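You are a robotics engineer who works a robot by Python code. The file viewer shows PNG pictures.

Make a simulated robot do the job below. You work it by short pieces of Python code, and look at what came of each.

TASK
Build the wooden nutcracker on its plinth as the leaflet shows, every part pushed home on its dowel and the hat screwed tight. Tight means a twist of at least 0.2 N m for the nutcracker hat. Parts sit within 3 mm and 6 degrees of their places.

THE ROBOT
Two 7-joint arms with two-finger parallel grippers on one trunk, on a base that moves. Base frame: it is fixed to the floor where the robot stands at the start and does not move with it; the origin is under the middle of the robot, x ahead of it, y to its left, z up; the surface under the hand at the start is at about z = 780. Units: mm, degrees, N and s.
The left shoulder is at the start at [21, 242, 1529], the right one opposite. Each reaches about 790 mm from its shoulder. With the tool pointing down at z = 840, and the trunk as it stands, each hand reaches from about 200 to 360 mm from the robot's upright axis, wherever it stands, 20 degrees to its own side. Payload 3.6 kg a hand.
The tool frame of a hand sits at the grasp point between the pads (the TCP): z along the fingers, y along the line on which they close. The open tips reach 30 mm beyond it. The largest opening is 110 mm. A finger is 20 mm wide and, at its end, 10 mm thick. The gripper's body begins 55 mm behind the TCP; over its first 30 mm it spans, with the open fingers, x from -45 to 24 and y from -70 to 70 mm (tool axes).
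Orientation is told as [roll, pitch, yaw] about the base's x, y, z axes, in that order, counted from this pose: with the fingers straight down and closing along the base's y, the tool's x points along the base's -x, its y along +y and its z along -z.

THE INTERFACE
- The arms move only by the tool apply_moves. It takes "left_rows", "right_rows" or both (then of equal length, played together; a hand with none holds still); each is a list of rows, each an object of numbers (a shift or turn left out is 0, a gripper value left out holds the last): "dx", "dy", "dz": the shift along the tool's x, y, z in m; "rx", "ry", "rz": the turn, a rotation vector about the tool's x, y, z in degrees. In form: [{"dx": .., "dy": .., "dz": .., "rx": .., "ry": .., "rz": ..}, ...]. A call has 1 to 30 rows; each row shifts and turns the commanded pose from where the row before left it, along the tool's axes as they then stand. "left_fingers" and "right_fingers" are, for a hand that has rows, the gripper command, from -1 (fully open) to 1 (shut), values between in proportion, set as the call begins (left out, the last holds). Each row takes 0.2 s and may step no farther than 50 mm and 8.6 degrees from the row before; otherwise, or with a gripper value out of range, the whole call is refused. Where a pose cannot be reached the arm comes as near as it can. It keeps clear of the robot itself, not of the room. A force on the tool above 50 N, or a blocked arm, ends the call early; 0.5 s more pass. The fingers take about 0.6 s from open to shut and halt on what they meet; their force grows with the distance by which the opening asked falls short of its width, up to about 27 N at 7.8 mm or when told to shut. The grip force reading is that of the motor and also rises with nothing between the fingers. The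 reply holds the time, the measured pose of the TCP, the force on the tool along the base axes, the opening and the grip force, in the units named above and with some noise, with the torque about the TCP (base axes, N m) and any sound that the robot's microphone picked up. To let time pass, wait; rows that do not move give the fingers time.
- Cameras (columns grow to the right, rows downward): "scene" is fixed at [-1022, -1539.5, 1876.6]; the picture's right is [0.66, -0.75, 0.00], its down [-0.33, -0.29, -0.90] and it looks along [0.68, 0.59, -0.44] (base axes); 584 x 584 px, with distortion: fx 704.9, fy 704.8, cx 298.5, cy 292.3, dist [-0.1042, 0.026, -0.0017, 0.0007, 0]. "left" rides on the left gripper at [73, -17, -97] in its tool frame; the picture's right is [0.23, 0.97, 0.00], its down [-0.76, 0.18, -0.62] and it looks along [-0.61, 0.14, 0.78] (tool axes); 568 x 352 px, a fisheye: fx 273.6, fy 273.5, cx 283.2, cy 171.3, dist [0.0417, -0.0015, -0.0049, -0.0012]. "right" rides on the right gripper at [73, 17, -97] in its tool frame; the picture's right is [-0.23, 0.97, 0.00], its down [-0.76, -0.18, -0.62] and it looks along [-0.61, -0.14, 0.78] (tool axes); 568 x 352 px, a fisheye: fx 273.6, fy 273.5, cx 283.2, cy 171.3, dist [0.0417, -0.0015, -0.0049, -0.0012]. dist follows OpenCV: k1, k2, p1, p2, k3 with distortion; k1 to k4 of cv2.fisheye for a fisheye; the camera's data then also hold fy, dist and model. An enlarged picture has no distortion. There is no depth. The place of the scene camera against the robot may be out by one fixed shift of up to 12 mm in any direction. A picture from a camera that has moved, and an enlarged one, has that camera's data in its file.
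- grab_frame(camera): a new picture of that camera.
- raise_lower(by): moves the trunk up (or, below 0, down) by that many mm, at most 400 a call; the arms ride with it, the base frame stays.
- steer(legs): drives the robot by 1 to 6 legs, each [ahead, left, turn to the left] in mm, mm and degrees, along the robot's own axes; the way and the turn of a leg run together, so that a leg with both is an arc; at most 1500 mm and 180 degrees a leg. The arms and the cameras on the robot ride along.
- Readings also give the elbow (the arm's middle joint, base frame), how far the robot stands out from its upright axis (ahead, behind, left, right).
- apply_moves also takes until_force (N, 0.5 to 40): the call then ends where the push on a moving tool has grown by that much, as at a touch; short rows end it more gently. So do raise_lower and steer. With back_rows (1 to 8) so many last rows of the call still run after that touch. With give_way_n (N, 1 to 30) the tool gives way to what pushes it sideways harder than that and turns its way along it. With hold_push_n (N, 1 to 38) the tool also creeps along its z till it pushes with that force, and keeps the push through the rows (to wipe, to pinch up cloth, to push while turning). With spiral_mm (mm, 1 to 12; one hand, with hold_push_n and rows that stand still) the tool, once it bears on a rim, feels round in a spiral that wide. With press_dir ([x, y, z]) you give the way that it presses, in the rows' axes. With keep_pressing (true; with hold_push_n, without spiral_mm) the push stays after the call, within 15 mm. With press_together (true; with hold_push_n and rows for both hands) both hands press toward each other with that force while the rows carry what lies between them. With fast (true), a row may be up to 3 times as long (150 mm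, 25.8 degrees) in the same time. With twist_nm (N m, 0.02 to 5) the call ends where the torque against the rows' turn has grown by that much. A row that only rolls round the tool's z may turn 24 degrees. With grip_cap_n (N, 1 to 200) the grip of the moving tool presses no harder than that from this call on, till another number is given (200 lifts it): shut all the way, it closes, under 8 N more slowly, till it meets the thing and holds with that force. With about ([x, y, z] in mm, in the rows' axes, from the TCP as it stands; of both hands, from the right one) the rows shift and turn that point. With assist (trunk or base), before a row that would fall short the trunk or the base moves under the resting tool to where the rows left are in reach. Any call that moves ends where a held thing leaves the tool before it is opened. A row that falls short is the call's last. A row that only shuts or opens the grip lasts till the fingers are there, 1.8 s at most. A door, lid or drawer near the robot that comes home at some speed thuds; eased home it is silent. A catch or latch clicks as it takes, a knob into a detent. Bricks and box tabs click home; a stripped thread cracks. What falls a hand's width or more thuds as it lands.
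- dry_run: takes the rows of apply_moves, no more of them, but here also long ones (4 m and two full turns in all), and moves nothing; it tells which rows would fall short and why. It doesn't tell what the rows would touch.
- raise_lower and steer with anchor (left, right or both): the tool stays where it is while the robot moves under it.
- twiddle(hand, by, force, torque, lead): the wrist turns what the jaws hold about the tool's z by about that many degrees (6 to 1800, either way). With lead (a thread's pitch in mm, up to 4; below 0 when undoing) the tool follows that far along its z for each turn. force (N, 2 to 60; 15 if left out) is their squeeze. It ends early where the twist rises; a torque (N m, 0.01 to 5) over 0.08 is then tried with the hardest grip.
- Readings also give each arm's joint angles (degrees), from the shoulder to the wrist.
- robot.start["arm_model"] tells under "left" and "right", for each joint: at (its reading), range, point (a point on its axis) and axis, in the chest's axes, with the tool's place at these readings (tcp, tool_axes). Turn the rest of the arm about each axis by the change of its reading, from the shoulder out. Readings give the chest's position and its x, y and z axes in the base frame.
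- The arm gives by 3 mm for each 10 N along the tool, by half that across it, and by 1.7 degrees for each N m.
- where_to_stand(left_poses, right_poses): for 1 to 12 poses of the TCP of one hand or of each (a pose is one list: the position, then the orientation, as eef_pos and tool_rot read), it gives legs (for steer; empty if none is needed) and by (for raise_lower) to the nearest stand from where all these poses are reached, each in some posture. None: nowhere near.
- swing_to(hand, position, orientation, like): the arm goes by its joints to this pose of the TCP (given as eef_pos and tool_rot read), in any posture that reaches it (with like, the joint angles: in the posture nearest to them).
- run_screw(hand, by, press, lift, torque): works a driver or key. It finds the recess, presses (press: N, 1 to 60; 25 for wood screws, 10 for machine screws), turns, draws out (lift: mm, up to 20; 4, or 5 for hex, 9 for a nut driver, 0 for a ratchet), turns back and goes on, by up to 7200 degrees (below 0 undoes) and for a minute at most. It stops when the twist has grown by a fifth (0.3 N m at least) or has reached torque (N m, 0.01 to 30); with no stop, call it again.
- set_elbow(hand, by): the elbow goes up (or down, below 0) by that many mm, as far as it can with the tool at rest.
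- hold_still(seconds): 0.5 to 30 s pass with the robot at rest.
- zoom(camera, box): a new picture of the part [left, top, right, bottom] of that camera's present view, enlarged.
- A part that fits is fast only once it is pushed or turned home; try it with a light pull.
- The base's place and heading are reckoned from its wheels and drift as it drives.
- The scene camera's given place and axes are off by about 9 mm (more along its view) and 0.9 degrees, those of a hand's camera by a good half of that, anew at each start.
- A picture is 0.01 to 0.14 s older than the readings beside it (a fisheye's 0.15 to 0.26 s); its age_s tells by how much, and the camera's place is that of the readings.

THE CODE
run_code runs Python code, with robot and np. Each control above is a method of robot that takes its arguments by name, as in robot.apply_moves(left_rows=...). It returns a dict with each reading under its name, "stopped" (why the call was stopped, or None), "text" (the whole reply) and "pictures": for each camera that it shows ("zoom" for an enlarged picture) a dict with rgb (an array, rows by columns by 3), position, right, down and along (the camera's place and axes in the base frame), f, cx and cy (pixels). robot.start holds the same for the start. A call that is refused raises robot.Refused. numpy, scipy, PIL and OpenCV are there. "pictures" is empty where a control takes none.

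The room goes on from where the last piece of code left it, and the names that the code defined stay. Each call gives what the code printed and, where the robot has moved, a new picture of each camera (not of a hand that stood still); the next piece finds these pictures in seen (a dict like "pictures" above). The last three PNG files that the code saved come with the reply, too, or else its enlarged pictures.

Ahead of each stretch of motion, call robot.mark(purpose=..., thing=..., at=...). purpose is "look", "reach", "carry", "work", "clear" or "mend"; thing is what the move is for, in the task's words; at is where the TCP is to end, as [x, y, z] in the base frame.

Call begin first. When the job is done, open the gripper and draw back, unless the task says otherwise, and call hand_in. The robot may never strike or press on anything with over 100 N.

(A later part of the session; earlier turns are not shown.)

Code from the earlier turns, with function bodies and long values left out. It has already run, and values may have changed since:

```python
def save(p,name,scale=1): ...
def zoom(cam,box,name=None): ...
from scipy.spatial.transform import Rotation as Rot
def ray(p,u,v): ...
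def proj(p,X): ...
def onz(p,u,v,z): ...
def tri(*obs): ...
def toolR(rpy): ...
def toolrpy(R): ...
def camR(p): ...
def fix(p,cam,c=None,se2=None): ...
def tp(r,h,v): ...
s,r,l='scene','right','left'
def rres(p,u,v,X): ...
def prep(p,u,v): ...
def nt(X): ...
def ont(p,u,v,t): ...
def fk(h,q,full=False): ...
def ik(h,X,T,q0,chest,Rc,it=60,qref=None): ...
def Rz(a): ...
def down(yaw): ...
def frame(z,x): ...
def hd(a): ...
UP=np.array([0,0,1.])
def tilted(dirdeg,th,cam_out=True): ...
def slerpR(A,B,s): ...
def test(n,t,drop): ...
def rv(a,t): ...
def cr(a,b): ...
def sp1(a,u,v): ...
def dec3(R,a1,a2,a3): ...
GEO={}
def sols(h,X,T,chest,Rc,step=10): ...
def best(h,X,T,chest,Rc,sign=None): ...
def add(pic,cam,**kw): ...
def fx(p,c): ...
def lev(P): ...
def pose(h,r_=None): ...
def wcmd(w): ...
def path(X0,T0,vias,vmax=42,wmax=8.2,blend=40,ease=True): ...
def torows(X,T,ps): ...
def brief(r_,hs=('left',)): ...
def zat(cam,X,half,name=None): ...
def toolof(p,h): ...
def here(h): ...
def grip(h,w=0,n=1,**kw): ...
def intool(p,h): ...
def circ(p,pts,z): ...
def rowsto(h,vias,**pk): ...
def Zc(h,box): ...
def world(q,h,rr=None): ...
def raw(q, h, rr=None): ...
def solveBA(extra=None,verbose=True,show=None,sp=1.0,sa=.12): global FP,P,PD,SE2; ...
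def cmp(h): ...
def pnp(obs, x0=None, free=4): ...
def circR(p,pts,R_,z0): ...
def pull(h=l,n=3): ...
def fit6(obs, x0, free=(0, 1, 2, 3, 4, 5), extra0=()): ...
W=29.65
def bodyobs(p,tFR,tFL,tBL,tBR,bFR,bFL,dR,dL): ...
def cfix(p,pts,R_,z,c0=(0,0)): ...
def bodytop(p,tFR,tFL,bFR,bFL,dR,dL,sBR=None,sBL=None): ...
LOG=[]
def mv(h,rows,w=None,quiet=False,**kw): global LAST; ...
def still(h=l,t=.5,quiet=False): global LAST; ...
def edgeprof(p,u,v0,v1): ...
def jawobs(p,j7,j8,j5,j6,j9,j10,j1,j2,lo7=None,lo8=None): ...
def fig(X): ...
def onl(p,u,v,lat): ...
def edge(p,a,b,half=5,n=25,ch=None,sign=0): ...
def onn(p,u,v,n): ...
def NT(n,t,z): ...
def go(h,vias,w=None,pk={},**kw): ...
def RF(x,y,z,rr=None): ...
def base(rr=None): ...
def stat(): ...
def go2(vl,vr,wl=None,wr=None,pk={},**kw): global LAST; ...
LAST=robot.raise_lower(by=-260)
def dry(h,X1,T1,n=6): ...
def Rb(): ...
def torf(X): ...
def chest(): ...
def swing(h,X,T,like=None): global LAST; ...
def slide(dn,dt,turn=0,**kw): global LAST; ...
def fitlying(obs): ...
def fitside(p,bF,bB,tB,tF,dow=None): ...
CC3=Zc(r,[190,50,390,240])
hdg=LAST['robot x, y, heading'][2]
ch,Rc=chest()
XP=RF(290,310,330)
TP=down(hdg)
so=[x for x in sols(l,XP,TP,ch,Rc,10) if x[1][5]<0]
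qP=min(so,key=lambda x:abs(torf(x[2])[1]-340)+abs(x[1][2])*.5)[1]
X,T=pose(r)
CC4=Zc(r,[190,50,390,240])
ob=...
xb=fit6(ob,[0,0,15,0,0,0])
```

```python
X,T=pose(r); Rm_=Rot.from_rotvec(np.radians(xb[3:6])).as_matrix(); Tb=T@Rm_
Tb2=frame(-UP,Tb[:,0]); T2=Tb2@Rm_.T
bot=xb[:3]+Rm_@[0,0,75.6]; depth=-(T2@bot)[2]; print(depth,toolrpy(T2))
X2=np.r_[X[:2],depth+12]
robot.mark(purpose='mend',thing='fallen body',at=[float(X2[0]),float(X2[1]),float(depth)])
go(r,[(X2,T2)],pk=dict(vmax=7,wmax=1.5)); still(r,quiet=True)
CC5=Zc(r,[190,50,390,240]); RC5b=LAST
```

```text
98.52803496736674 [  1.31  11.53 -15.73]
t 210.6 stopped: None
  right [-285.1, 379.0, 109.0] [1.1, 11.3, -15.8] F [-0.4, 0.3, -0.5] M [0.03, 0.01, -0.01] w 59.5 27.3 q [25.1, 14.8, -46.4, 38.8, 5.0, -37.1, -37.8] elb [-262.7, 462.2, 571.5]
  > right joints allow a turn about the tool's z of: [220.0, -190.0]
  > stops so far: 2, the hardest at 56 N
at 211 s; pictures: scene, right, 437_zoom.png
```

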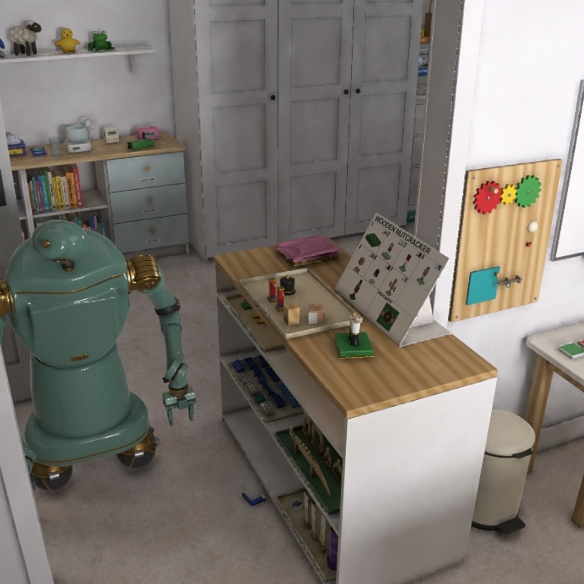

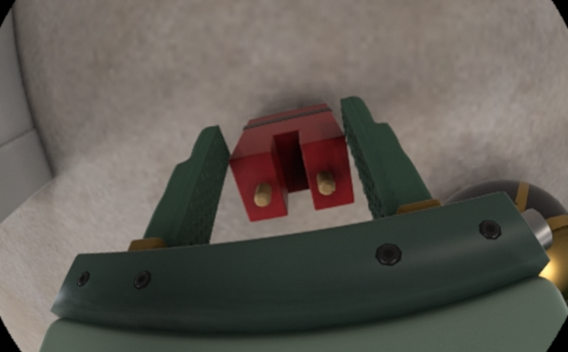

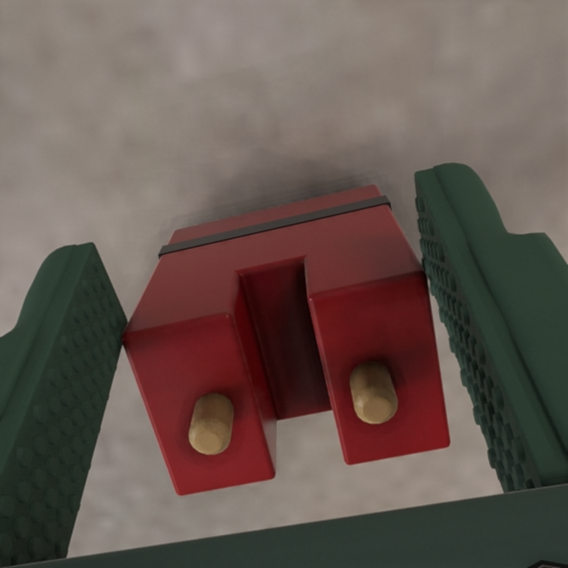

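```python
def lower(h,dist,step=2,f=2,**kw):
    X,T=pose(h); n=int(np.ceil(dist/step)); return mv(h,torows(X,T,[(X-[0,0,dist*(k+1)/n],T) for k in range(n)]),until_force=f,**kw)
lower(r,16,f=2.5)
print(pose(r)[0][2])
```

```text
t 213.1 stopped: stopped in row 7 (right hand): the force on the tool changed by as much as was asked; the commanded pose now lies on the row's line, as far along as the tool got
  right [-286.9, 381.0, 95.9] [1.2, 11.5, -15.6] F [-0.5, -0.4, 0.5] M [0.03, 0.0, -0.01] w 59.5 26.8 q [29.0, 10.8, -47.9, 26.7, 2.0, -29.5, -38.1] elb [-248.5, 431.9, 567.1]
  > right joints allow a turn about the tool's z of: [360.0, -180.0]
  > stops so far: 2, the hardest at 56 N
  > stopped in row 7 (right hand): the force on the tool changed by as much as was asked; the commanded pose now lies on the row's line, as far along as the tool got
95.9
at 213 s; pictures: scene, right
```

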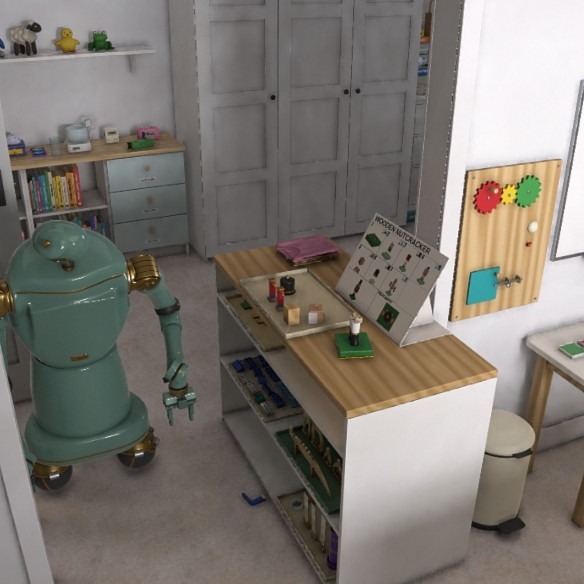

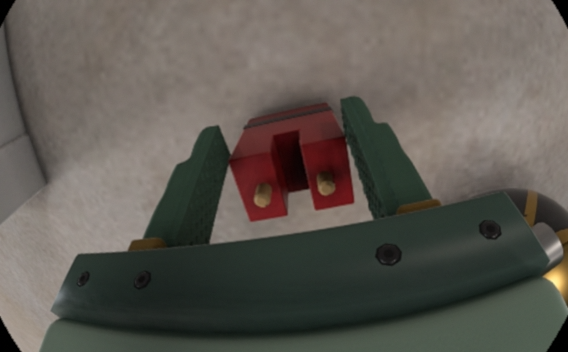

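```python
X,T=pose(r); topW=X+T@xb[:3]; print(topW,torf(topW))
grip(r,76,quiet=True)
Tn=frame(-UP,Tb2[:,0]); 
go(r,[(np.r_[topW[:2],89],Tn)],pk=dict(vmax=8,wmax=3)); still(r,quiet=True)
CC6=Zc(r,[190,50,390,240]); RC6=LAST
```

```text
[-265.59  375.84   72.98] [ 268.77 -270.17   72.98]
t 214.9 stopped: None
  right [-265.2, 377.0, 90.8] [0.0, 0.2, -16.0] F [-0.5, 0.4, 0.4] M [0.02, -0.02, 0.02] w 75.6 0.0 q [31.2, 11.3, -54.4, 22.0, 31.3, -16.8, -66.1] elb [-253.3, 426.1, 566.1]
  > right joints allow a turn about the tool's z of: [360.0, -210.0]
  > stops so far: 2, the hardest at 56 N
at 215 s; pictures: scene, right, 445_zoom.png
```

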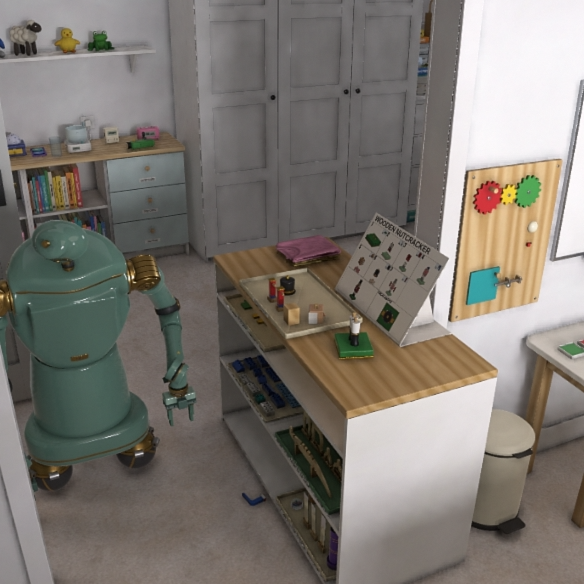

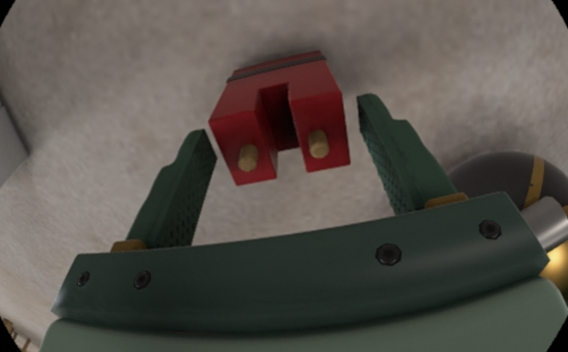

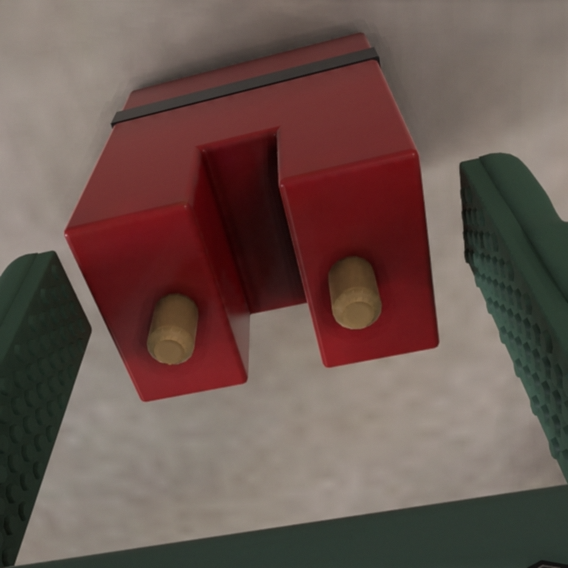

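```python
grip(r,0,n=2,quiet=True); print(LAST['right_grip_width'])
X,T=pose(r); go(r,[(X+[0,0,30],T)],pk=dict(vmax=12),quiet=True)
b=base(); robot.mark(purpose='mend',thing='fallen jaw lever',at=[float(v) for v in NT(300,-75,91)])
LAST=robot.steer(legs=[[0,0,float(-b[2])],[float(31-b[0]),float(195-b[1]),0]]); print(LAST['stopped']); stat(); still(r)
DD1=Zc(r,[150,20,560,250]); Y10=zoom('scene',[200,440,320,560])
```

```text
60.1
None
base [ 19.48 186.12  -1.7 ] chest [203.95 178.7  886.8 ] bow 31.1 travel [0.0, 763.0] out [371.0, 322.0, 421.0, 408.0]
left tcp [318.77 484.33 330.1 ] elbow [ 61.12 536.87 637.6 ] [-10.7, 21.8, -2.9, 114.7, 38.9, -83.9, 36.2]
right tcp [279.16 -93.98 121.4 ] elbow [ 185.2  -154.86  577.2 ] [22.3, 21.1, -48.5, 49.1, 23.5, -32.4, -52.7]
t 224.9 stopped: None
  right [216.6, -199.1, 121.2] [0.0, -0.2, 73.4] F [0.0, 0.2, -0.6] M [-0.01, -0.01, 0.01] w 60.1 26.9 q [22.3, 21.1, -48.5, 49.1, 23.5, -32.4, -52.7] elb [106.2, -216.8, 577.2]
  > stops so far: 2, the hardest at 56 N
at 225 s; pictures: scene, right, left, 452_zoom.png, 453_zoom.png
```

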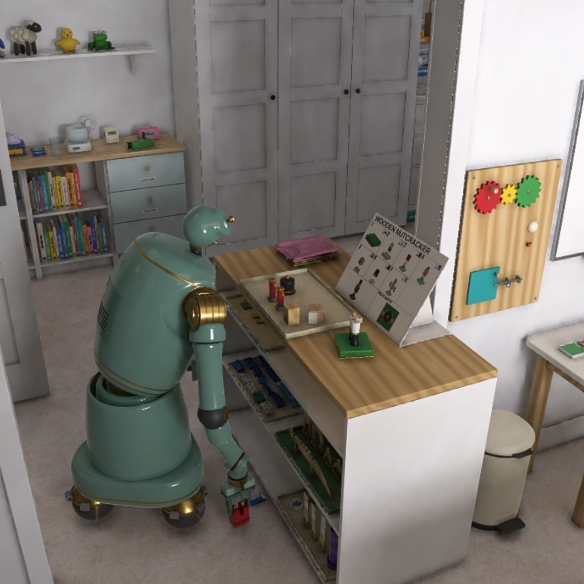

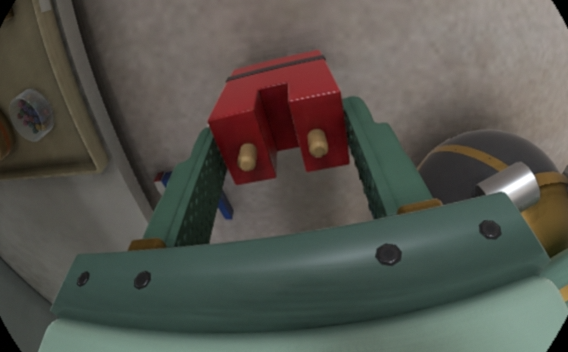

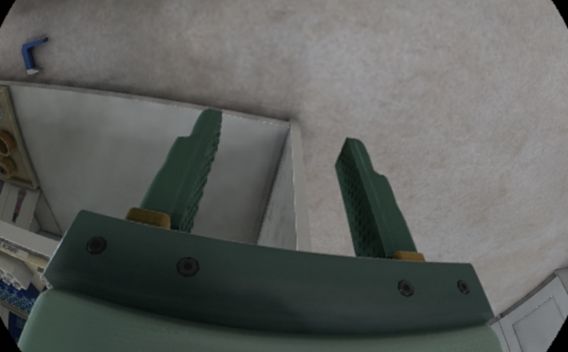

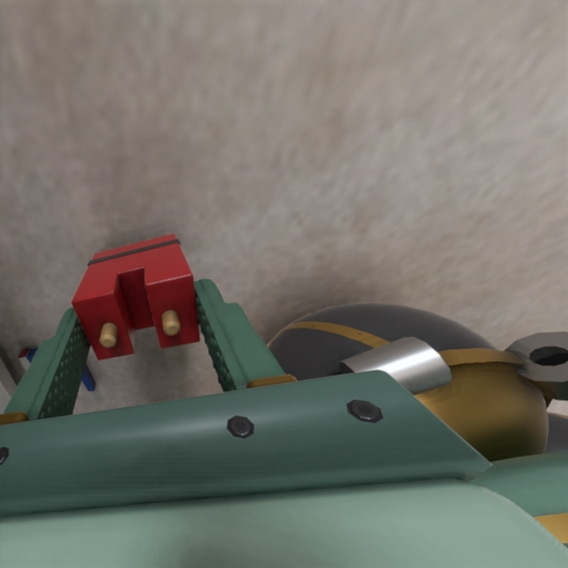

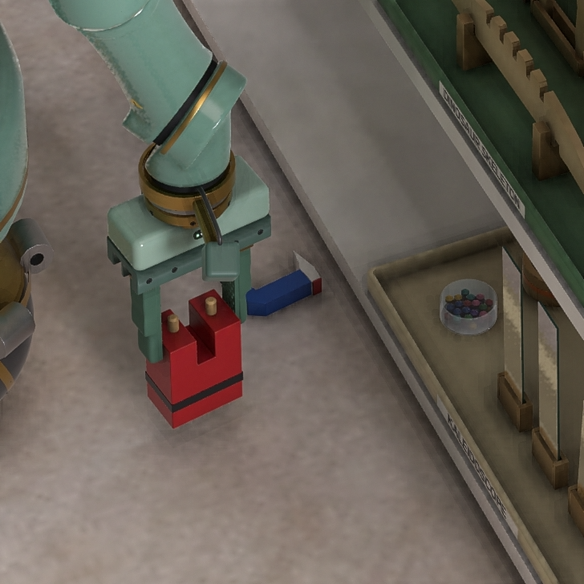

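```python
X,T=pose(r); go(r,[(X-[0,0,24],T)],pk=dict(vmax=10),quiet=True)
lower(r,10,f=2.5)
if not LAST['stopped']: raise RuntimeError('no touch')
RBODY=LAST
grip(r,80,quiet=True)
X,T=pose(r); go(r,[(X+[0,0,70],T)],pk=dict(vmax=20),quiet=True); still(r,quiet=True)
DD2=Zc(r,[100,20,400,250]); RD2b=LAST; Y10=zoom('scene',[215,470,295,550])
LAST=robot.raise_lower(by=372); print(LAST['stopped']); stat()
```

```text
t 227.3 stopped: stopped in row 5 (right hand): the force on the tool changed by as much as was asked; the commanded pose now lies on the row's line, as far along as the tool got
  right [217.0, -199.2, 92.6] [-0.1, -0.2, 73.4] F [-0.5, 0.1, -0.7] M [0.02, 0.01, -0.03] w 60.1 26.9 q [31.0, 12.0, -55.3, 23.4, 32.1, -17.2, -65.7] elb [165.9, -191.7, 566.9]
  > right joints allow a turn about the tool's z of: [360.0, -220.0]
  > stops so far: 2, the hardest at 56 N
  > stopped in row 5 (right hand): the force on the tool changed by as much as was asked; the commanded pose now lies on the row's line, as far along as the tool got
None
base [ 19.32 186.48  -1.7 ] chest [  52.23  182.63 1258.4 ] bow 5.2 travel [-372.0, 391.0] out [349.0, 322.0, 420.0, 406.0]
left tcp [318.04 484.22 700.3 ] elbow [ 42.48 535.47 966.1 ] [-8.0, 22.1, -9.2, 97.2, 48.1, -96.0, 40.3]
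right tcp [279.31 -93.58 533.5 ] elbow [ 127.31 -149.    965.7 ] [14.7, 21.1, -54.6, 45.8, 44.9, -44.7, -59.5]
at 235 s; pictures: scene, right, left, 462_zoom.png, 463_zoom.png
```

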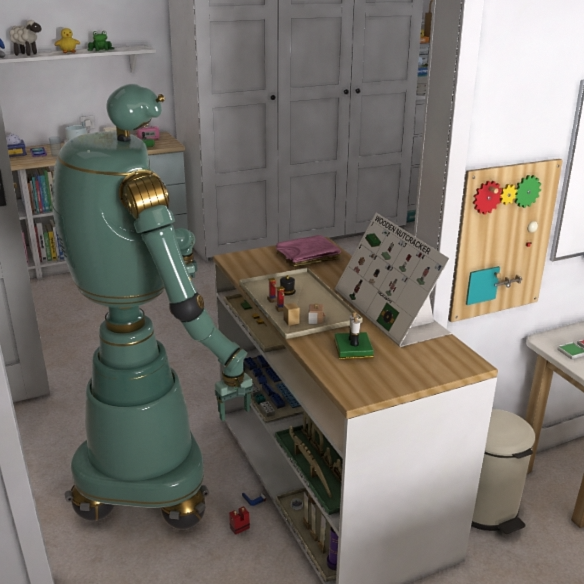

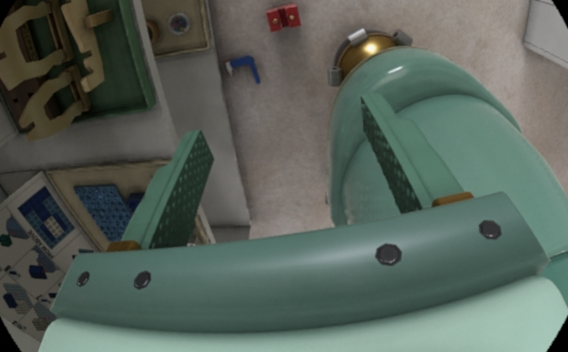

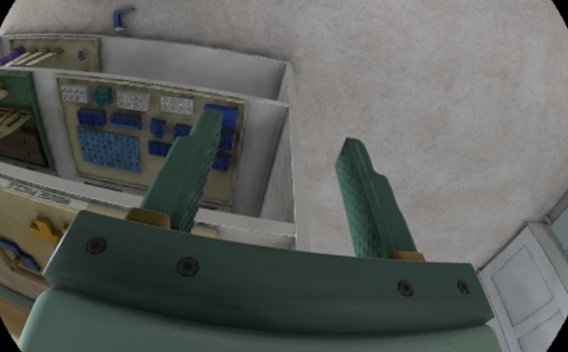

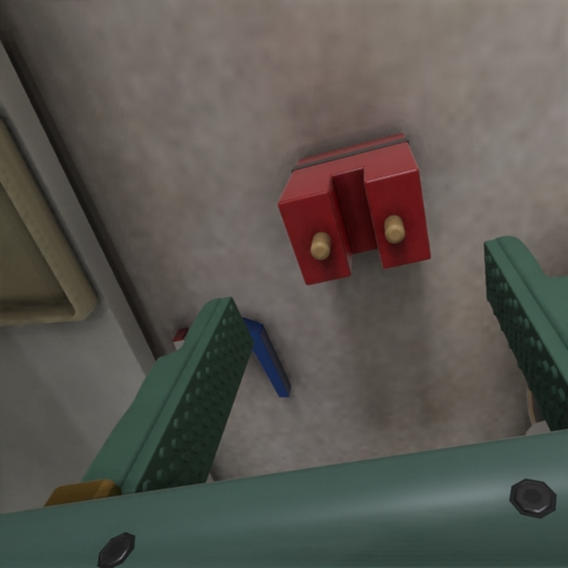

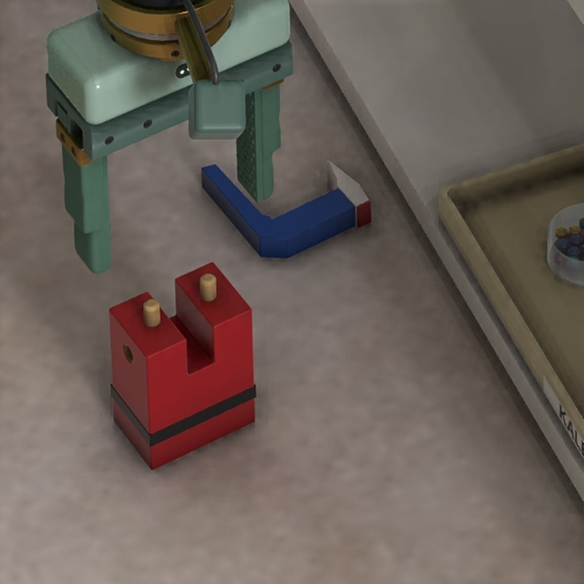

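```python
def handpts(w):
    pts=[]
    for sy in (1,-1):
        for x_ in (-10,0,10):
            for z,th in ((30,10),(20,10),(8,14),(-10,16),(-30,18),(-50,18)):
                pts+=[[x_,sy*w/2,z],[x_,sy*(w/2+th),z]]
    for x_ in (-45,-22,0,24):
        for y_ in np.linspace(-70,70,9):
            for z in (-55,-85,-110): pts.append([x_,y_,z])
    for x_ in (55,95):
        for y_ in (-35,0,35):
            for z in (-80,-120): pts.append([x_,y_,z])
    for a in range(0,360,45):
        for z in (-140,-190): pts.append([55*np.cos(np.radians(a)),55*np.sin(np.radians(a)),z])
    return np.array(pts,float)
# boxes: centre, yaw, half sizes
def box(c,yaw,hs): return (np.array(c,float),Rz(yaw),np.array(hs,float))
OB={'top':box(NT(686,0,765),-24,(245,550,15)),'front':box(NT(686,0,535),-24,(245,550,225)),'tray':box(NT(575,66,787),-24,(132,212,8)),
    'arm1':box(NT(503,99,821),-24,(13,20,41)),'arm2':box(NT(503,29,821),-24,(13,20,41)),'block':box(NT(502,-57,810),-24,(20,21,29)),
    'head':box([498,-305,811],130,(28,28,29)),'hat':box([585,-104,813],0,(30,30,32)),'figure':box([440,-500,836],-42,(16,31,58)),'plinth':box([440,-500,791],-42,(52,57,13))}
lf=np.array([150,0,264.]); lf/=np.linalg.norm(lf); Rl=Rz(-24)@np.stack([cr(np.array([0,1.,0]),lf),[0,1,0],lf],1); OB['leaflet']=(NT(814,-110,912),Rl,np.array([3,207,152.]))
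def clearance(ps,w,skip=(),extra=None,X0=None):
    hp=handpts(w) if extra is None else np.vstack([handpts(w),extra]); out={}
    ps=([X0] if X0 else [])+list(ps)
    for (Xa,Ta),(Xb,Tb_) in zip(ps[:-1],ps[1:]):
        for s_ in (.25,.5,.75,1):
            Q=hp@slerpR(Ta,Tb_,s_).T+Xa*(1-s_)+Xb*s_
            for k,(c,R_,hs) in OB.items():
                if k in skip: continue
                d=np.abs((Q-c)@R_)-hs; d=(np.linalg.norm(np.maximum(d,0),axis=1)+np.minimum(d.max(1),0)).min(); out[k]=min(out.get(k,1e9),d)
    return out
def go(h,vias,w=None,pk={},skip=(),margin=12,extra=None,**kw):
    X,T=pose(h); ps=path(X,T,vias,**pk); rows=torows(X,T,ps)
    cl=clearance(ps,max(LAST[h+'_grip_width'],w or 0) if w is None or w>LAST[h+'_grip_width'] else w,skip,extra,(X,T)); near={k:round(float(v)) for k,v in cl.items() if v<40}
    if near: print('near',near)
    if min(cl.values())<margin: raise RuntimeError('too near')
    dr=robot.dry_run(**{h+'_rows':rows})
    if 'every row is in reach' not in dr['text']: print('DRY:',dr['text']); raise RuntimeError('not in reach')
    o=mv(h,rows,w,**kw)
    if o['stopped'] and 'until_force' not in kw: raise RuntimeError('stopped')
    return o
robot.mark(purpose='mend',thing='toy arm, as tongs for the jaw lever',at=[float(v) for v in NT(503,34,877)])
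go(r,[(NT(290,-60,960),down(66),90),(NT(500,30,955),down(66),20),(NT(500,30,935),down(66))],w=44); still(r,quiet=True)
EE1=Zc(r,[200,20,380,200]); RE1b=LAST
```

```text
t 238.6 stopped: None
  right [470.6, -175.1, 934.4] [0.2, 0.0, 66.1] F [0.9, -0.6, 0.4] M [0.01, -0.02, 0.01] w 43.6 0.0 q [50.8, 20.6, -48.7, 90.2, 98.1, -136.1, 6.8] elb [200.2, -259.5, 1062.1]
  > right joints allow a turn about the tool's z of: [170.0, -180.0]
  > stops so far: 2, the hardest at 56 N
at 239 s; pictures: scene, right, 469_zoom.png
```

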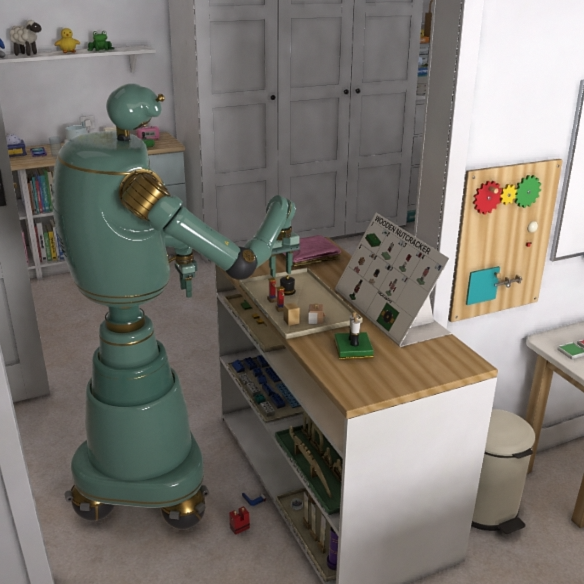

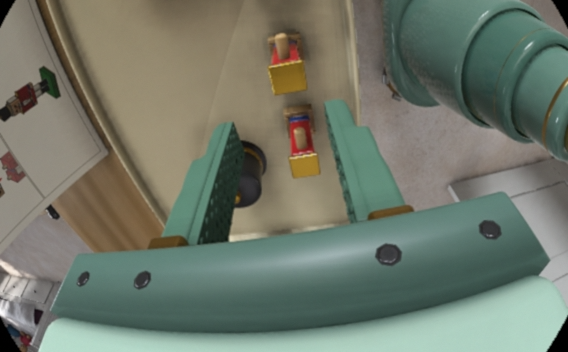

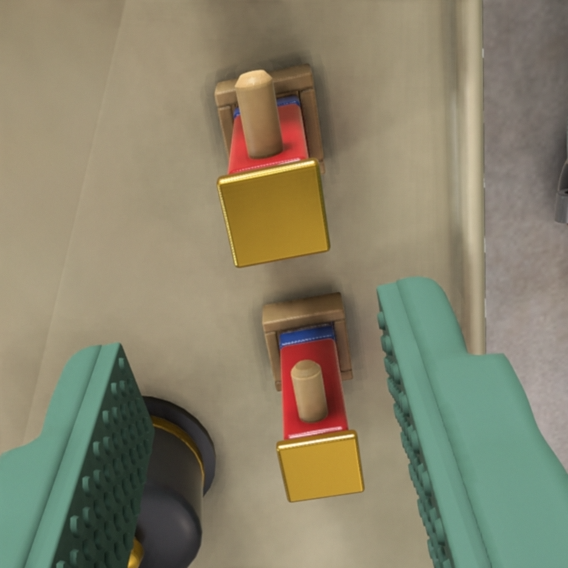

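```python
stat()
save(EE1,'a.png')
p=robot.grab_frame(camera='right')['pictures']['right']; save(p,'b.png',2)
p=robot.grab_frame(camera='scene')['pictures']['scene']; save(p,'c.png',2)
print({k:v for k,v in EE1.items() if k!='rgb'})
print(OB.keys())
```

```text
base [ 19.32 186.48  -1.7 ] chest [  51.34  182.67 1258.8 ] bow 5.2 travel [-372.0, 391.0] out [544.0, 322.0, 420.0, 407.0]
left tcp [319.38 483.94 701.8 ] elbow [ 43.35 536.95 968.2 ] [-8.0, 22.0, -9.3, 97.2, 48.0, -96.0, 40.3]
right tcp [501.54  31.52 935.5 ] elbow [ 288.44 -155.64 1062.1 ] [50.7, 20.6, -48.6, 90.2, 97.8, -136.0, 6.7]
{'position': array([ 64.59,  15.67, -89.54]), 'right': array([-0.23,  0.97,  0.  ]), 'down': array([-0.77, -0.18, -0.62]), 'along': array([-0.6 , -0.14,  0.79]), 'f': 756.3, 'cx': 260.7, 'cy': 482.4, 'age_s': 0.237}
dict_keys(['top', 'front', 'tray', 'arm1', 'arm2', 'block', 'head', 'hat', 'figure', 'plinth', 'leaflet'])
at 239 s; pictures: a.png, b.png, c.png
```

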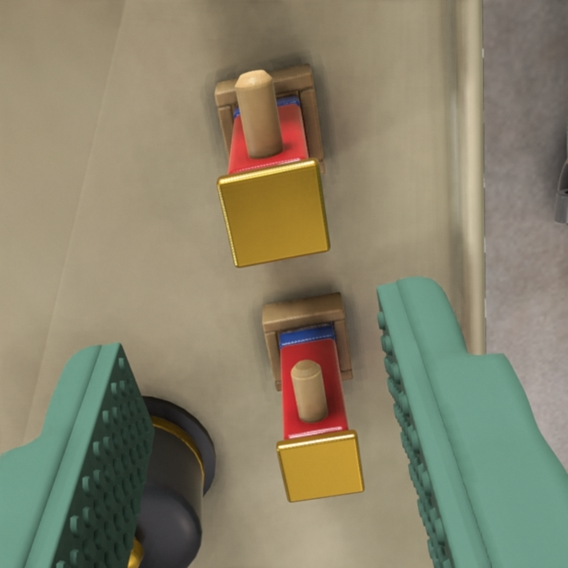

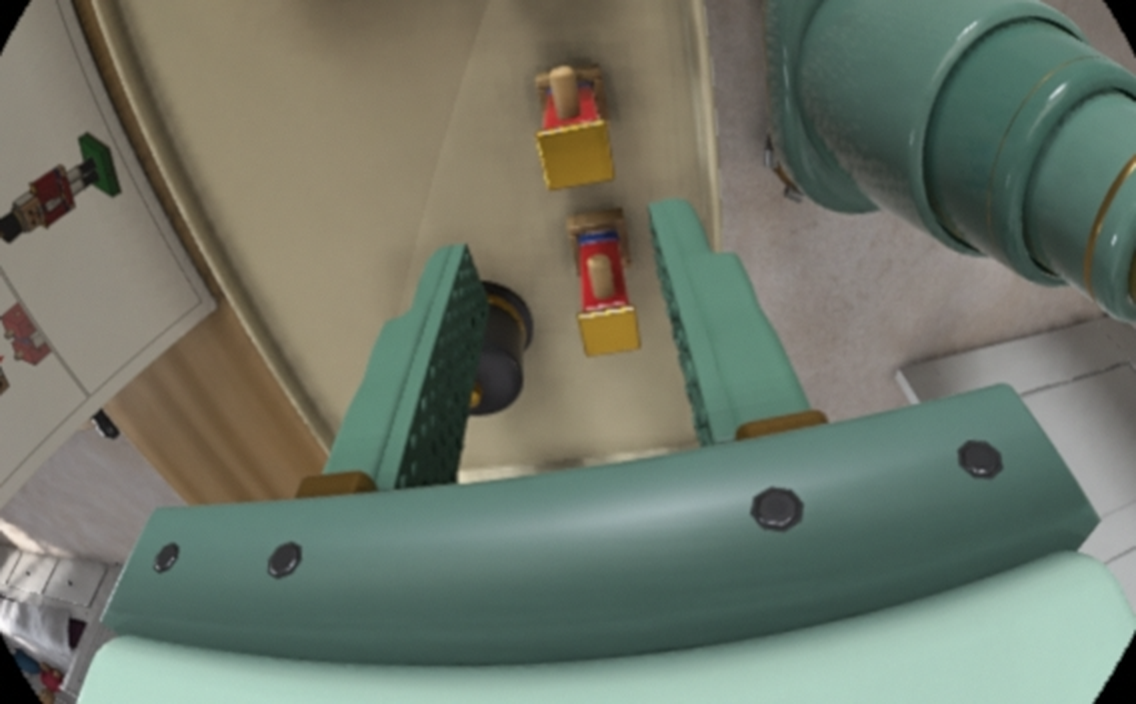

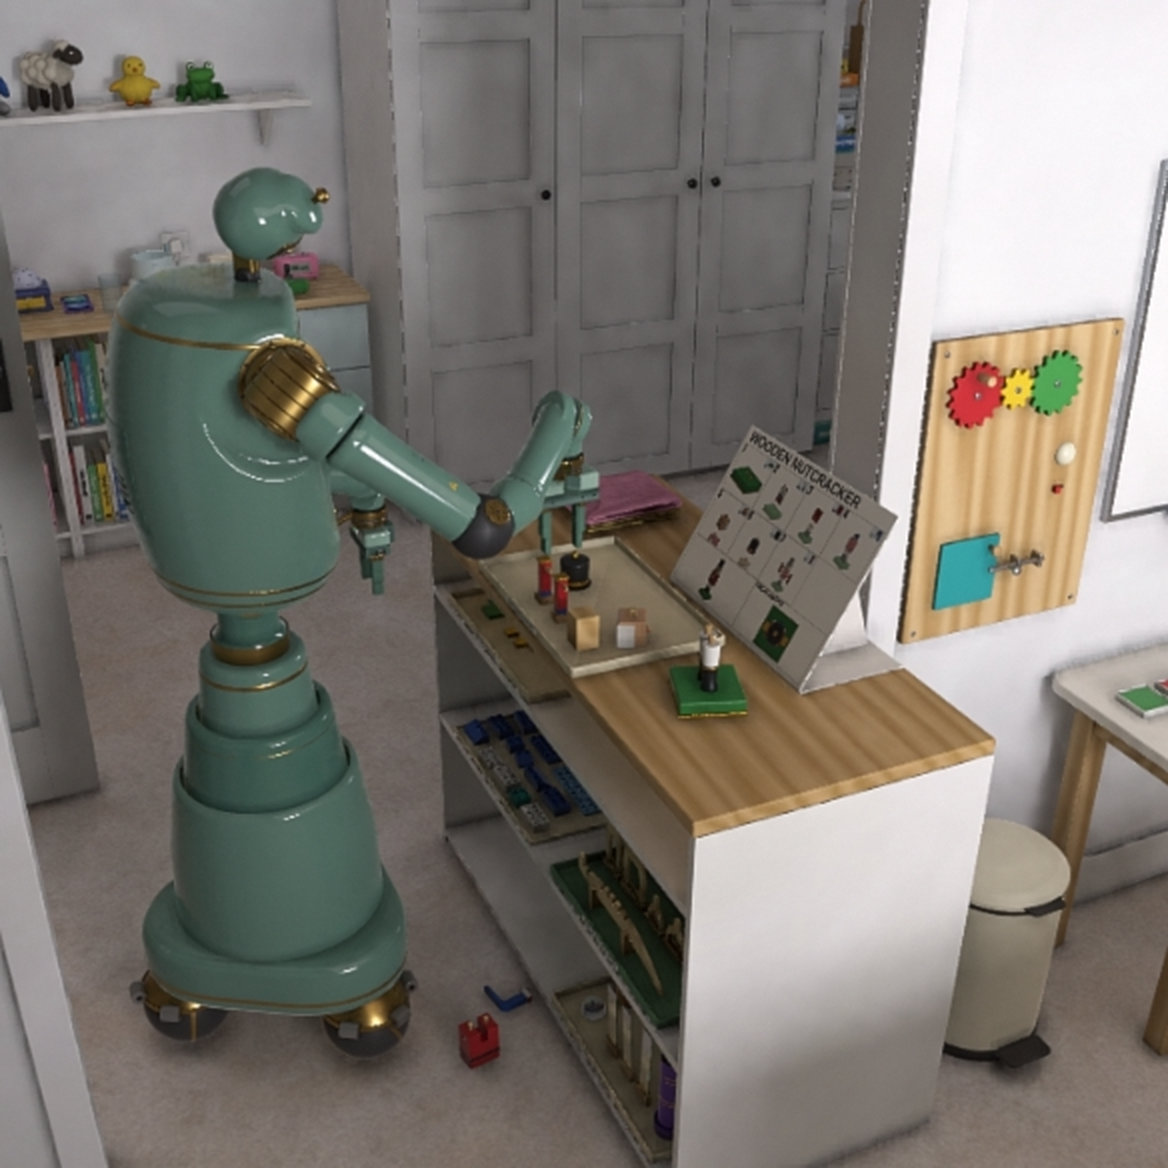

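```python
W1=world(EE1,r,RE1b)
for z in (856,860.5,865):
    c2=np.array([nt(onz(W1,u,v,z)) for u,v in [(217,178),(318,158),(331,251),(235,268)]])
    c1=np.array([nt(onz(W1,u,v,z)) for u,v in [(277,443),(356,431),(364,491),(289,502)]])
    print(z,c2.mean(0),[round(np.linalg.norm(c2[i]-c2[(i+1)%4]),1) for i in range(4)],c1.mean(0),[round(np.linalg.norm(c1[i]-c1[(i+1)%4]),1) for i in range(4)])
print(c2,c1)
print(nt(pose(r)[0]),LAST['right_tool_rot'])
print(nt(onz(W1,254,78,849.5)))
```

```text
856 [495.97  22.91 856.  ] [np.float64(22.0), np.float64(20.6), np.float64(22.4), np.float64(20.5)] [498.65  94.27 856.  ] [np.float64(21.6), np.float64(21.0), np.float64(21.8), np.float64(21.2)]
860.5 [495.7   21.42 860.5 ] [np.float64(21.4), np.float64(20.1), np.float64(21.8), np.float64(19.9)] [498.3   90.88 860.5 ] [np.float64(21.0), np.float64(20.5), np.float64(21.2), np.float64(20.6)]
865 [495.42  19.93 865.  ] [np.float64(20.8), np.float64(19.5), np.float64(21.2), np.float64(19.4)] [497.95  87.49 865.  ] [np.float64(20.4), np.float64(19.9), np.float64(20.6), np.float64(20.0)]
[[505.33   9.77 865.  ]
 [484.53  10.66 865.  ]
 [485.31  30.16 865.  ]
 [506.52  29.12 865.  ]] [[507.67  77.04 865.  ]
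 [487.26  77.97 865.  ]
 [488.16  97.88 865.  ]
 [508.73  97.05 865.  ]]
[501.54  31.52 935.5 ] [-0.1, 0.0, 65.9]
[494.46  -3.69 849.5 ]
at 239 s; pictures: none, as the robot has not moved
```

```python
A2=NT(495.7,21.4,876.5); TA=down(63.3)
robot.mark(purpose='mend',thing='toy arm (as a stick to reach the fallen jaw)',at=[float(v) for v in A2])
go(r,[(A2+[0,0,28],TA,15),(A2,TA)],pk=dict(vmax=22),skip=('arm2',),until_force=8)
still(r,quiet=True)
p=Zc(r,[190,40,390,240]); save(p,'a.png')
print(nt(pose(r)[0]))
```

```text
t 241.8 stopped: None
  right [461.0, -183.6, 878.2] [0.2, 0.1, 63.5] F [0.1, 0.4, -0.9] M [0.01, 0.04, 0.0] w 43.6 0.1 q [43.8, 19.9, -46.3, 86.3, 85.0, -126.3, -2.6] elb [185.0, -246.3, 1036.0]
  > right joints allow a turn about the tool's z of: [200.0, -170.0]
  > stops so far: 2, the hardest at 56 N
[495.7   20.05 878.2 ]
at 242 s; pictures: scene, right, a.png
```

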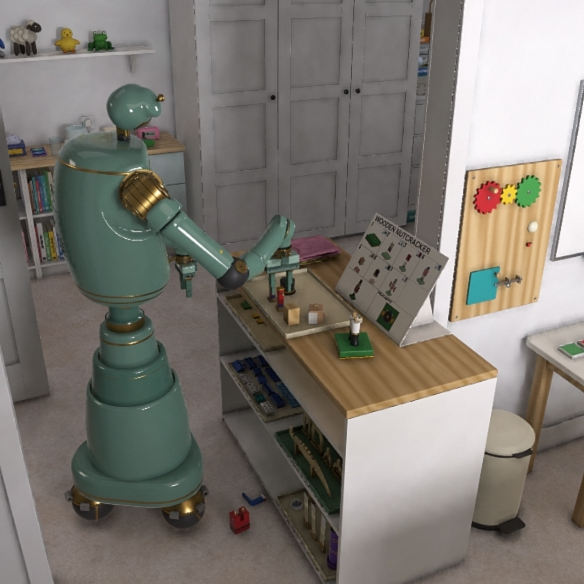

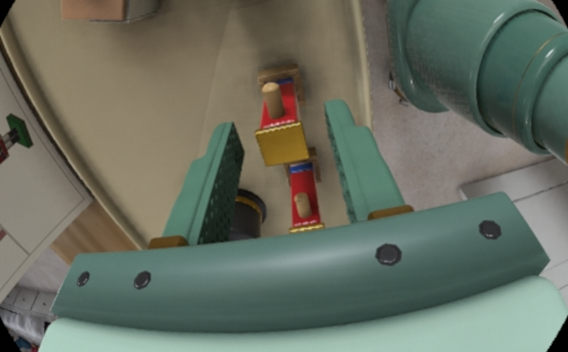

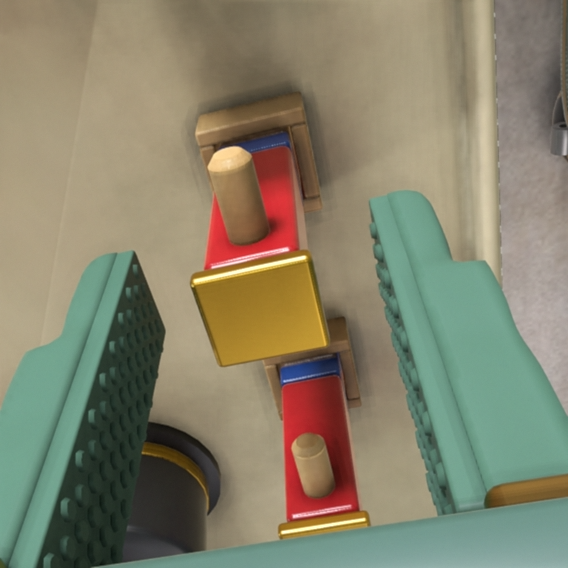

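```python
EE2=p; RE2=LAST; W2=world(EE2,r,RE2)
X,T=pose(r)
for a,b in zip([(218,181),(318,162),(330,251),(236,267)],[(193,282),(313,257),(329,345),(222,365)]):
    Q,e=tri((W1,*a),(W2,*b)); print(nt(Q),T.T@(Q-X),e)
```

```text
[505.29  10.87 863.59] [  8.74 -10.05  14.57] [0.2, 0.2]
[484.41  11.93 863.43] [ 8.63 10.86 14.81] [0.3, 0.3]
[485.52  31.08 862.53] [-10.55  10.61  15.71] [0.0, 0.0]
[506.36  30.09 862.35] [-10.51 -10.25  15.81] [0.3, 0.3]
at 242 s; pictures: none, as the robot has not moved
```

```python
grip(r,0,1,grip_cap_n=200)
X,T=pose(r)
robot.mark(purpose='mend',thing='toy arm (as a stick to reach the fallen jaw)',at=[float(v) for v in X+[0,0,40]])
go(r,[(X+[0,0,40],T)],pk=dict(vmax=20),skip=('arm2',),until_force=10)
still(r,quiet=True)
p=Zc(r,[190,20,390,220]); save(p,'a.png')
pp=zoom('scene',[240,240,340,340]); save(pp,'b.png')
print(nt(pose(r)[0]))
```

```text
t 243.3 stopped: None
  right [461.3, -183.1, 877.7] [0.2, 0.1, 63.4] F [0.0, -0.1, 1.3] M [-0.01, -0.01, 0.03] w 21.2 27.2 q [43.8, 19.8, -46.4, 86.2, 84.8, -126.1, -2.6] elb [185.0, -246.3, 1036.0]
  > right joints allow a turn about the tool's z of: [200.0, -170.0]
  > stops so far: 2, the hardest at 56 N
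t 245.3 stopped: None
  right [458.2, -184.1, 917.6] [0.2, 0.1, 63.4] F [-0.2, -0.9, 1.1] M [0.02, 0.04, -0.01] w 21.2 27.3 q [47.1, 21.6, -46.6, 91.1, 94.5, -134.4, 6.1] elb [188.7, -257.6, 1047.6]
  > right joints allow a turn about the tool's z of: [160.0, -180.0]
  > stops so far: 2, the hardest at 56 N
[493.46  17.96 917.4 ]
at 246 s; pictures: scene, right, a.png, b.png
```

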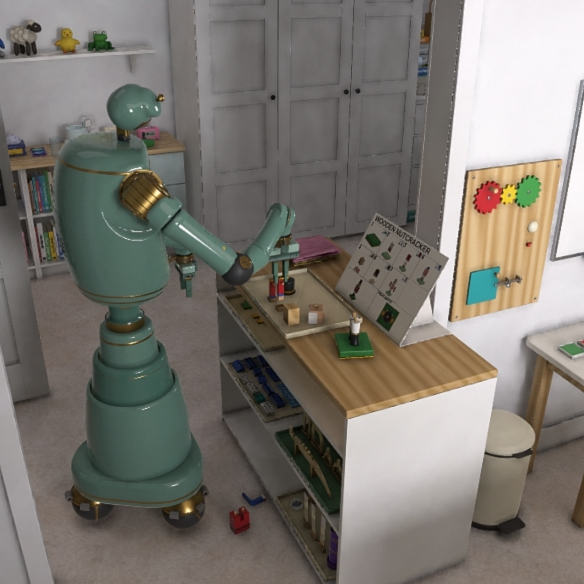

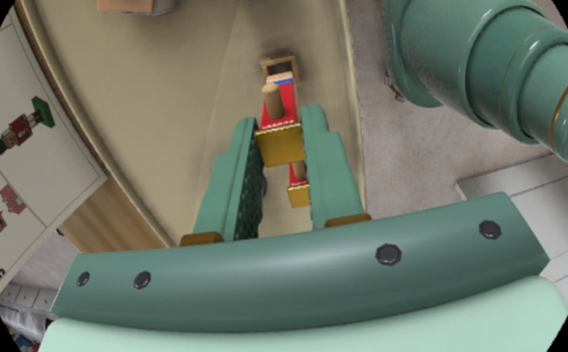

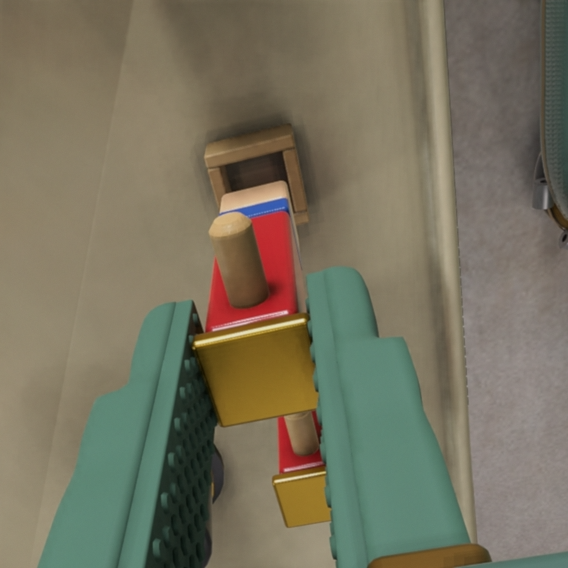

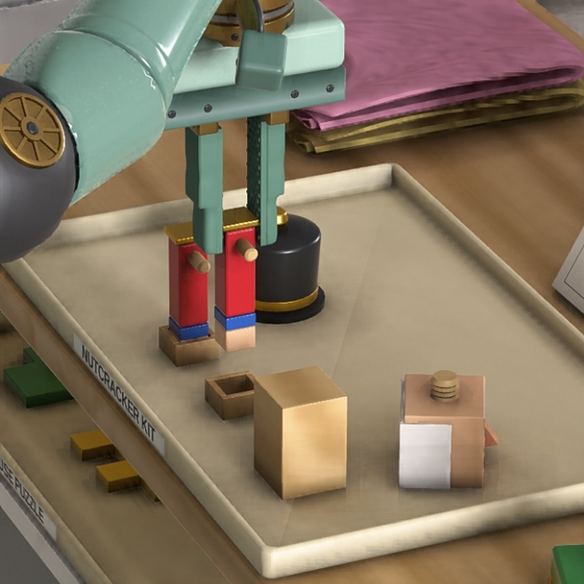

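```python
Rc0=Rz(114.9)@np.array([[-0.3599, -0.7771, -0.5163], [0.9074, -0.4202, 0.0], [-0.217, -0.4685, 0.8564]]).T
c0=Rz(114.9)@(np.array([16.1,338.3,887.7])-[92.4,506.5,0]); print(c0,Rc0)
g=GEO[r]; Sr=Rc0@g['S']+c0; print('shoulder',Sr,g['ds'].max(),g['L'])
for y in (-200,-230,-260,-290,-320,-350):
    print(y,[round(Sr[2]-np.sqrt(g['ds'].max()**2-(x-Sr[0])**2-(y-Sr[1])**2)-g['L']) for x in (200,230,260,290,320,350)])
for yaw in (90,140,187,230):
  for P_ in [(330,-230,110),(250,-300,100),(290,-260,250)]:
    b=best(r,P_,down(yaw),c0,Rc0); print(yaw,P_,None if b is None else (round(b[0]),b[1].round(),b[2].round()))
print(g['rg'])
for t_ in LOG[-14:]:
    print([x for x in t_.split('\n') if x.startswith(('time','right_eef','right_tool','robot x','right_joint a'))])
```

```text
[184.69   1.61 887.7 ] [[ 0.86 -0.    0.52]
 [ 0.    1.    0.  ]
 [-0.52  0.    0.86]]
shoulder [ 201.85 -239.97  877.84] 602.90749416398 190.0021052514945
-200 [86, 87, 89, 93, 98, 105]
-230 [85, 86, 88, 91, 97, 103]
-260 [85, 86, 88, 92, 97, 104]
-290 [87, 88, 90, 94, 99, 106]
-320 [90, 91, 93, 97, 102, 109]
-350 [95, 96, 98, 102, 107, 114]
90 (330, -230, 110) (31, array([  49.,   14., -111.,   33.,   48.,  -21.,  -14.]), array([ 288., -288.,  580.]))
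90 (250, -300, 100) (30, array([  40.,   21., -108.,   32.,   19.,  -12.,    3.]), array([ 242., -323.,  578.]))
90 (290, -260, 250) (49, array([ 38.,  48., -84.,  95.,  31., -58.,   1.]), array([ 234., -452.,  649.]))
140 (330, -230, 110) (31, array([  49.,   14., -111.,   33.,   48.,  -21.,  -64.]), array([ 288., -288.,  580.]))
140 (250, -300, 100) (30, array([  40.,   21., -108.,   32.,   19.,  -12.,  -47.]), array([ 242., -323.,  578.]))
140 (290, -260, 250) (49, array([ 38.,  48., -84.,  95.,  31., -58., -49.]), array([ 234., -452.,  649.]))
187 (330, -230, 110) (31, array([  49.,   14., -111.,   33.,   48.,  -21., -111.]), array([ 288., -288.,  580.]))
187 (250, -300, 100) (30, array([  40.,   21., -108.,   32.,   19.,  -12.,  -94.]), array([ 242., -323.,  578.]))
187 (290, -260, 250) (49, array([ 38.,  48., -84.,  95.,  31., -58., -96.]), array([ 234., -452.,  649.]))
230 (330, -230, 110) (25, array([ 28.,   2., -11.,  33.,  12., -34., 147.]), array([ 214., -245.,  565.]))
230 (250, -300, 100) (30, array([  40.,   21., -108.,   32.,   19.,  -12., -137.]), array([ 242., -323.,  578.]))
230 (290, -260, 250) (43, array([  49.,   48.,  -99.,   95.,   30.,  -55., -129.]), array([ 269., -451.,  656.]))
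[[ -66.  170.]
 [ -23.  147.]
 [-147.  147.]
 [   2.  144.]
 [-164.  164.]
 [-164.  164.]
 [-172.  172.]]
['time: 218.2', 'right_eef_pos: [-264.7, 375.9, 121.3]', 'right_tool_rot: [0.0, -0.2, -15.9]', 'right_joint angles: [22.3, 21.1, -48.5, 49.1, 23.5, -32.4, -52.7]', 'robot x, y, heading: [92.4, 506.5, -114.9]']
['time: 224.9', 'right_eef_pos: [216.6, -199.1, 121.2]', 'right_tool_rot: [0.0, -0.2, 73.4]', 'right_joint angles: [22.3, 21.1, -48.5, 49.1, 23.5, -32.4, -52.7]', 'robot x, y, heading: [93.5, 162.3, -25.7]']
['time: 225.9', 'right_eef_pos: [215.7, -198.6, 96.3]', 'right_tool_rot: [0.0, -0.2, 73.4]', 'right_joint angles: [28.5, 14.7, -52.8, 30.8, 27.4, -21.4, -60.6]', 'robot x, y, heading: [93.5, 162.5, -25.7]']
['time: 227.3', 'right_eef_pos: [217.0, -199.2, 92.6]', 'right_tool_rot: [-0.1, -0.2, 73.4]', 'right_joint angles: [31.0, 12.0, -55.3, 23.4, 32.1, -17.2, -65.7]', 'robot x, y, heading: [93.5, 162.5, -25.7]']
['time: 227.9', 'right_eef_pos: [217.1, -199.0, 92.3]', 'right_tool_rot: [0.0, -0.3, 73.4]', 'right_joint angles: [31.3, 11.7, -55.6, 22.5, 33.0, -16.7, -66.6]', 'robot x, y, heading: [93.5, 162.5, -25.7]']
['time: 229.3', 'right_eef_pos: [216.5, -198.5, 163.4]', 'right_tool_rot: [0.0, -0.2, 73.4]', 'right_joint angles: [16.1, 28.1, -46.1, 68.2, 23.8, -44.1, -45.4]', 'robot x, y, heading: [93.5, 162.5, -25.7]']
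['time: 229.8', 'right_eef_pos: [216.5, -198.4, 163.1]', 'right_tool_rot: [0.0, -0.2, 73.4]', 'right_joint angles: [16.1, 28.1, -46.1, 68.1, 23.9, -44.0, -45.5]', 'robot x, y, heading: [93.5, 162.5, -25.7]']
['time: 238.6', 'right_eef_pos: [470.6, -175.1, 934.4]', 'right_tool_rot: [0.2, 0.0, 66.1]', 'right_joint angles: [50.8, 20.6, -48.7, 90.2, 98.1, -136.1, 6.8]', 'robot x, y, heading: [93.5, 162.5, -25.7]']
['time: 239.1', 'right_eef_pos: [471.0, -175.2, 935.5]', 'right_tool_rot: [-0.1, 0.0, 65.9]', 'right_joint angles: [50.7, 20.6, -48.6, 90.2, 97.8, -136.0, 6.7]', 'robot x, y, heading: [93.5, 162.5, -25.7]']
['time: 241.8', 'right_eef_pos: [461.0, -183.6, 878.2]', 'right_tool_rot: [0.2, 0.1, 63.5]', 'right_joint angles: [43.8, 19.9, -46.3, 86.3, 85.0, -126.3, -2.6]', 'robot x, y, heading: [93.5, 162.5, -25.7]']
['time: 242.3', 'right_eef_pos: [461.0, -183.3, 878.2]', 'right_tool_rot: [0.2, 0.0, 63.4]', 'right_joint angles: [43.7, 19.9, -46.3, 86.3, 85.0, -126.2, -2.5]', 'robot x, y, heading: [93.5, 162.5, -25.7]']
['time: 243.3', 'right_eef_pos: [461.3, -183.1, 877.7]', 'right_tool_rot: [0.2, 0.1, 63.4]', 'right_joint angles: [43.8, 19.8, -46.4, 86.2, 84.8, -126.1, -2.6]', 'robot x, y, heading: [93.5, 162.5, -25.7]']
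['time: 245.3', 'right_eef_pos: [458.2, -184.1, 917.6]', 'right_tool_rot: [0.2, 0.1, 63.4]', 'right_joint angles: [47.1, 21.6, -46.6, 91.1, 94.5, -134.4, 6.1]', 'robot x, y, heading: [93.5, 162.5, -25.7]']
['time: 245.8', 'right_eef_pos: [458.1, -184.3, 917.4]', 'right_tool_rot: [0.2, 0.1, 63.4]', 'right_joint angles: [47.0, 21.6, -46.6, 91.1, 94.5, -134.4, 6.0]', 'robot x, y, heading: [93.5, 162.5, -25.7]']
at 246 s; pictures: none, as the robot has not moved
```

```python
save(DD2,'a.png',2); save(DD1,'b.png',2)
pp=zoom('scene',[215,470,285,540]); save(pp,'c.png',1.5); SF=fx(pp,'scene')
print({k:v for k,v in DD2.items() if k!='rgb'}); print(pose(r,RD2b))
```

```text
{'position': array([ 64.59,  15.67, -89.54]), 'right': array([-0.23,  0.97,  0.  ]), 'down': array([-0.77, -0.18, -0.62]), 'along': array([-0.6 , -0.14,  0.79]), 'f': 414.6, 'cx': 360.6, 'cy': 361.9, 'age_s': 0.23}
(array([ 216.5, -198.4,  163.1]), array([[-0.29, -0.96,  0.  ],
       [-0.96,  0.29,  0.  ],
       [-0.  ,  0.  , -1.  ]]))
at 246 s; pictures: a.png, b.png, c.png
```

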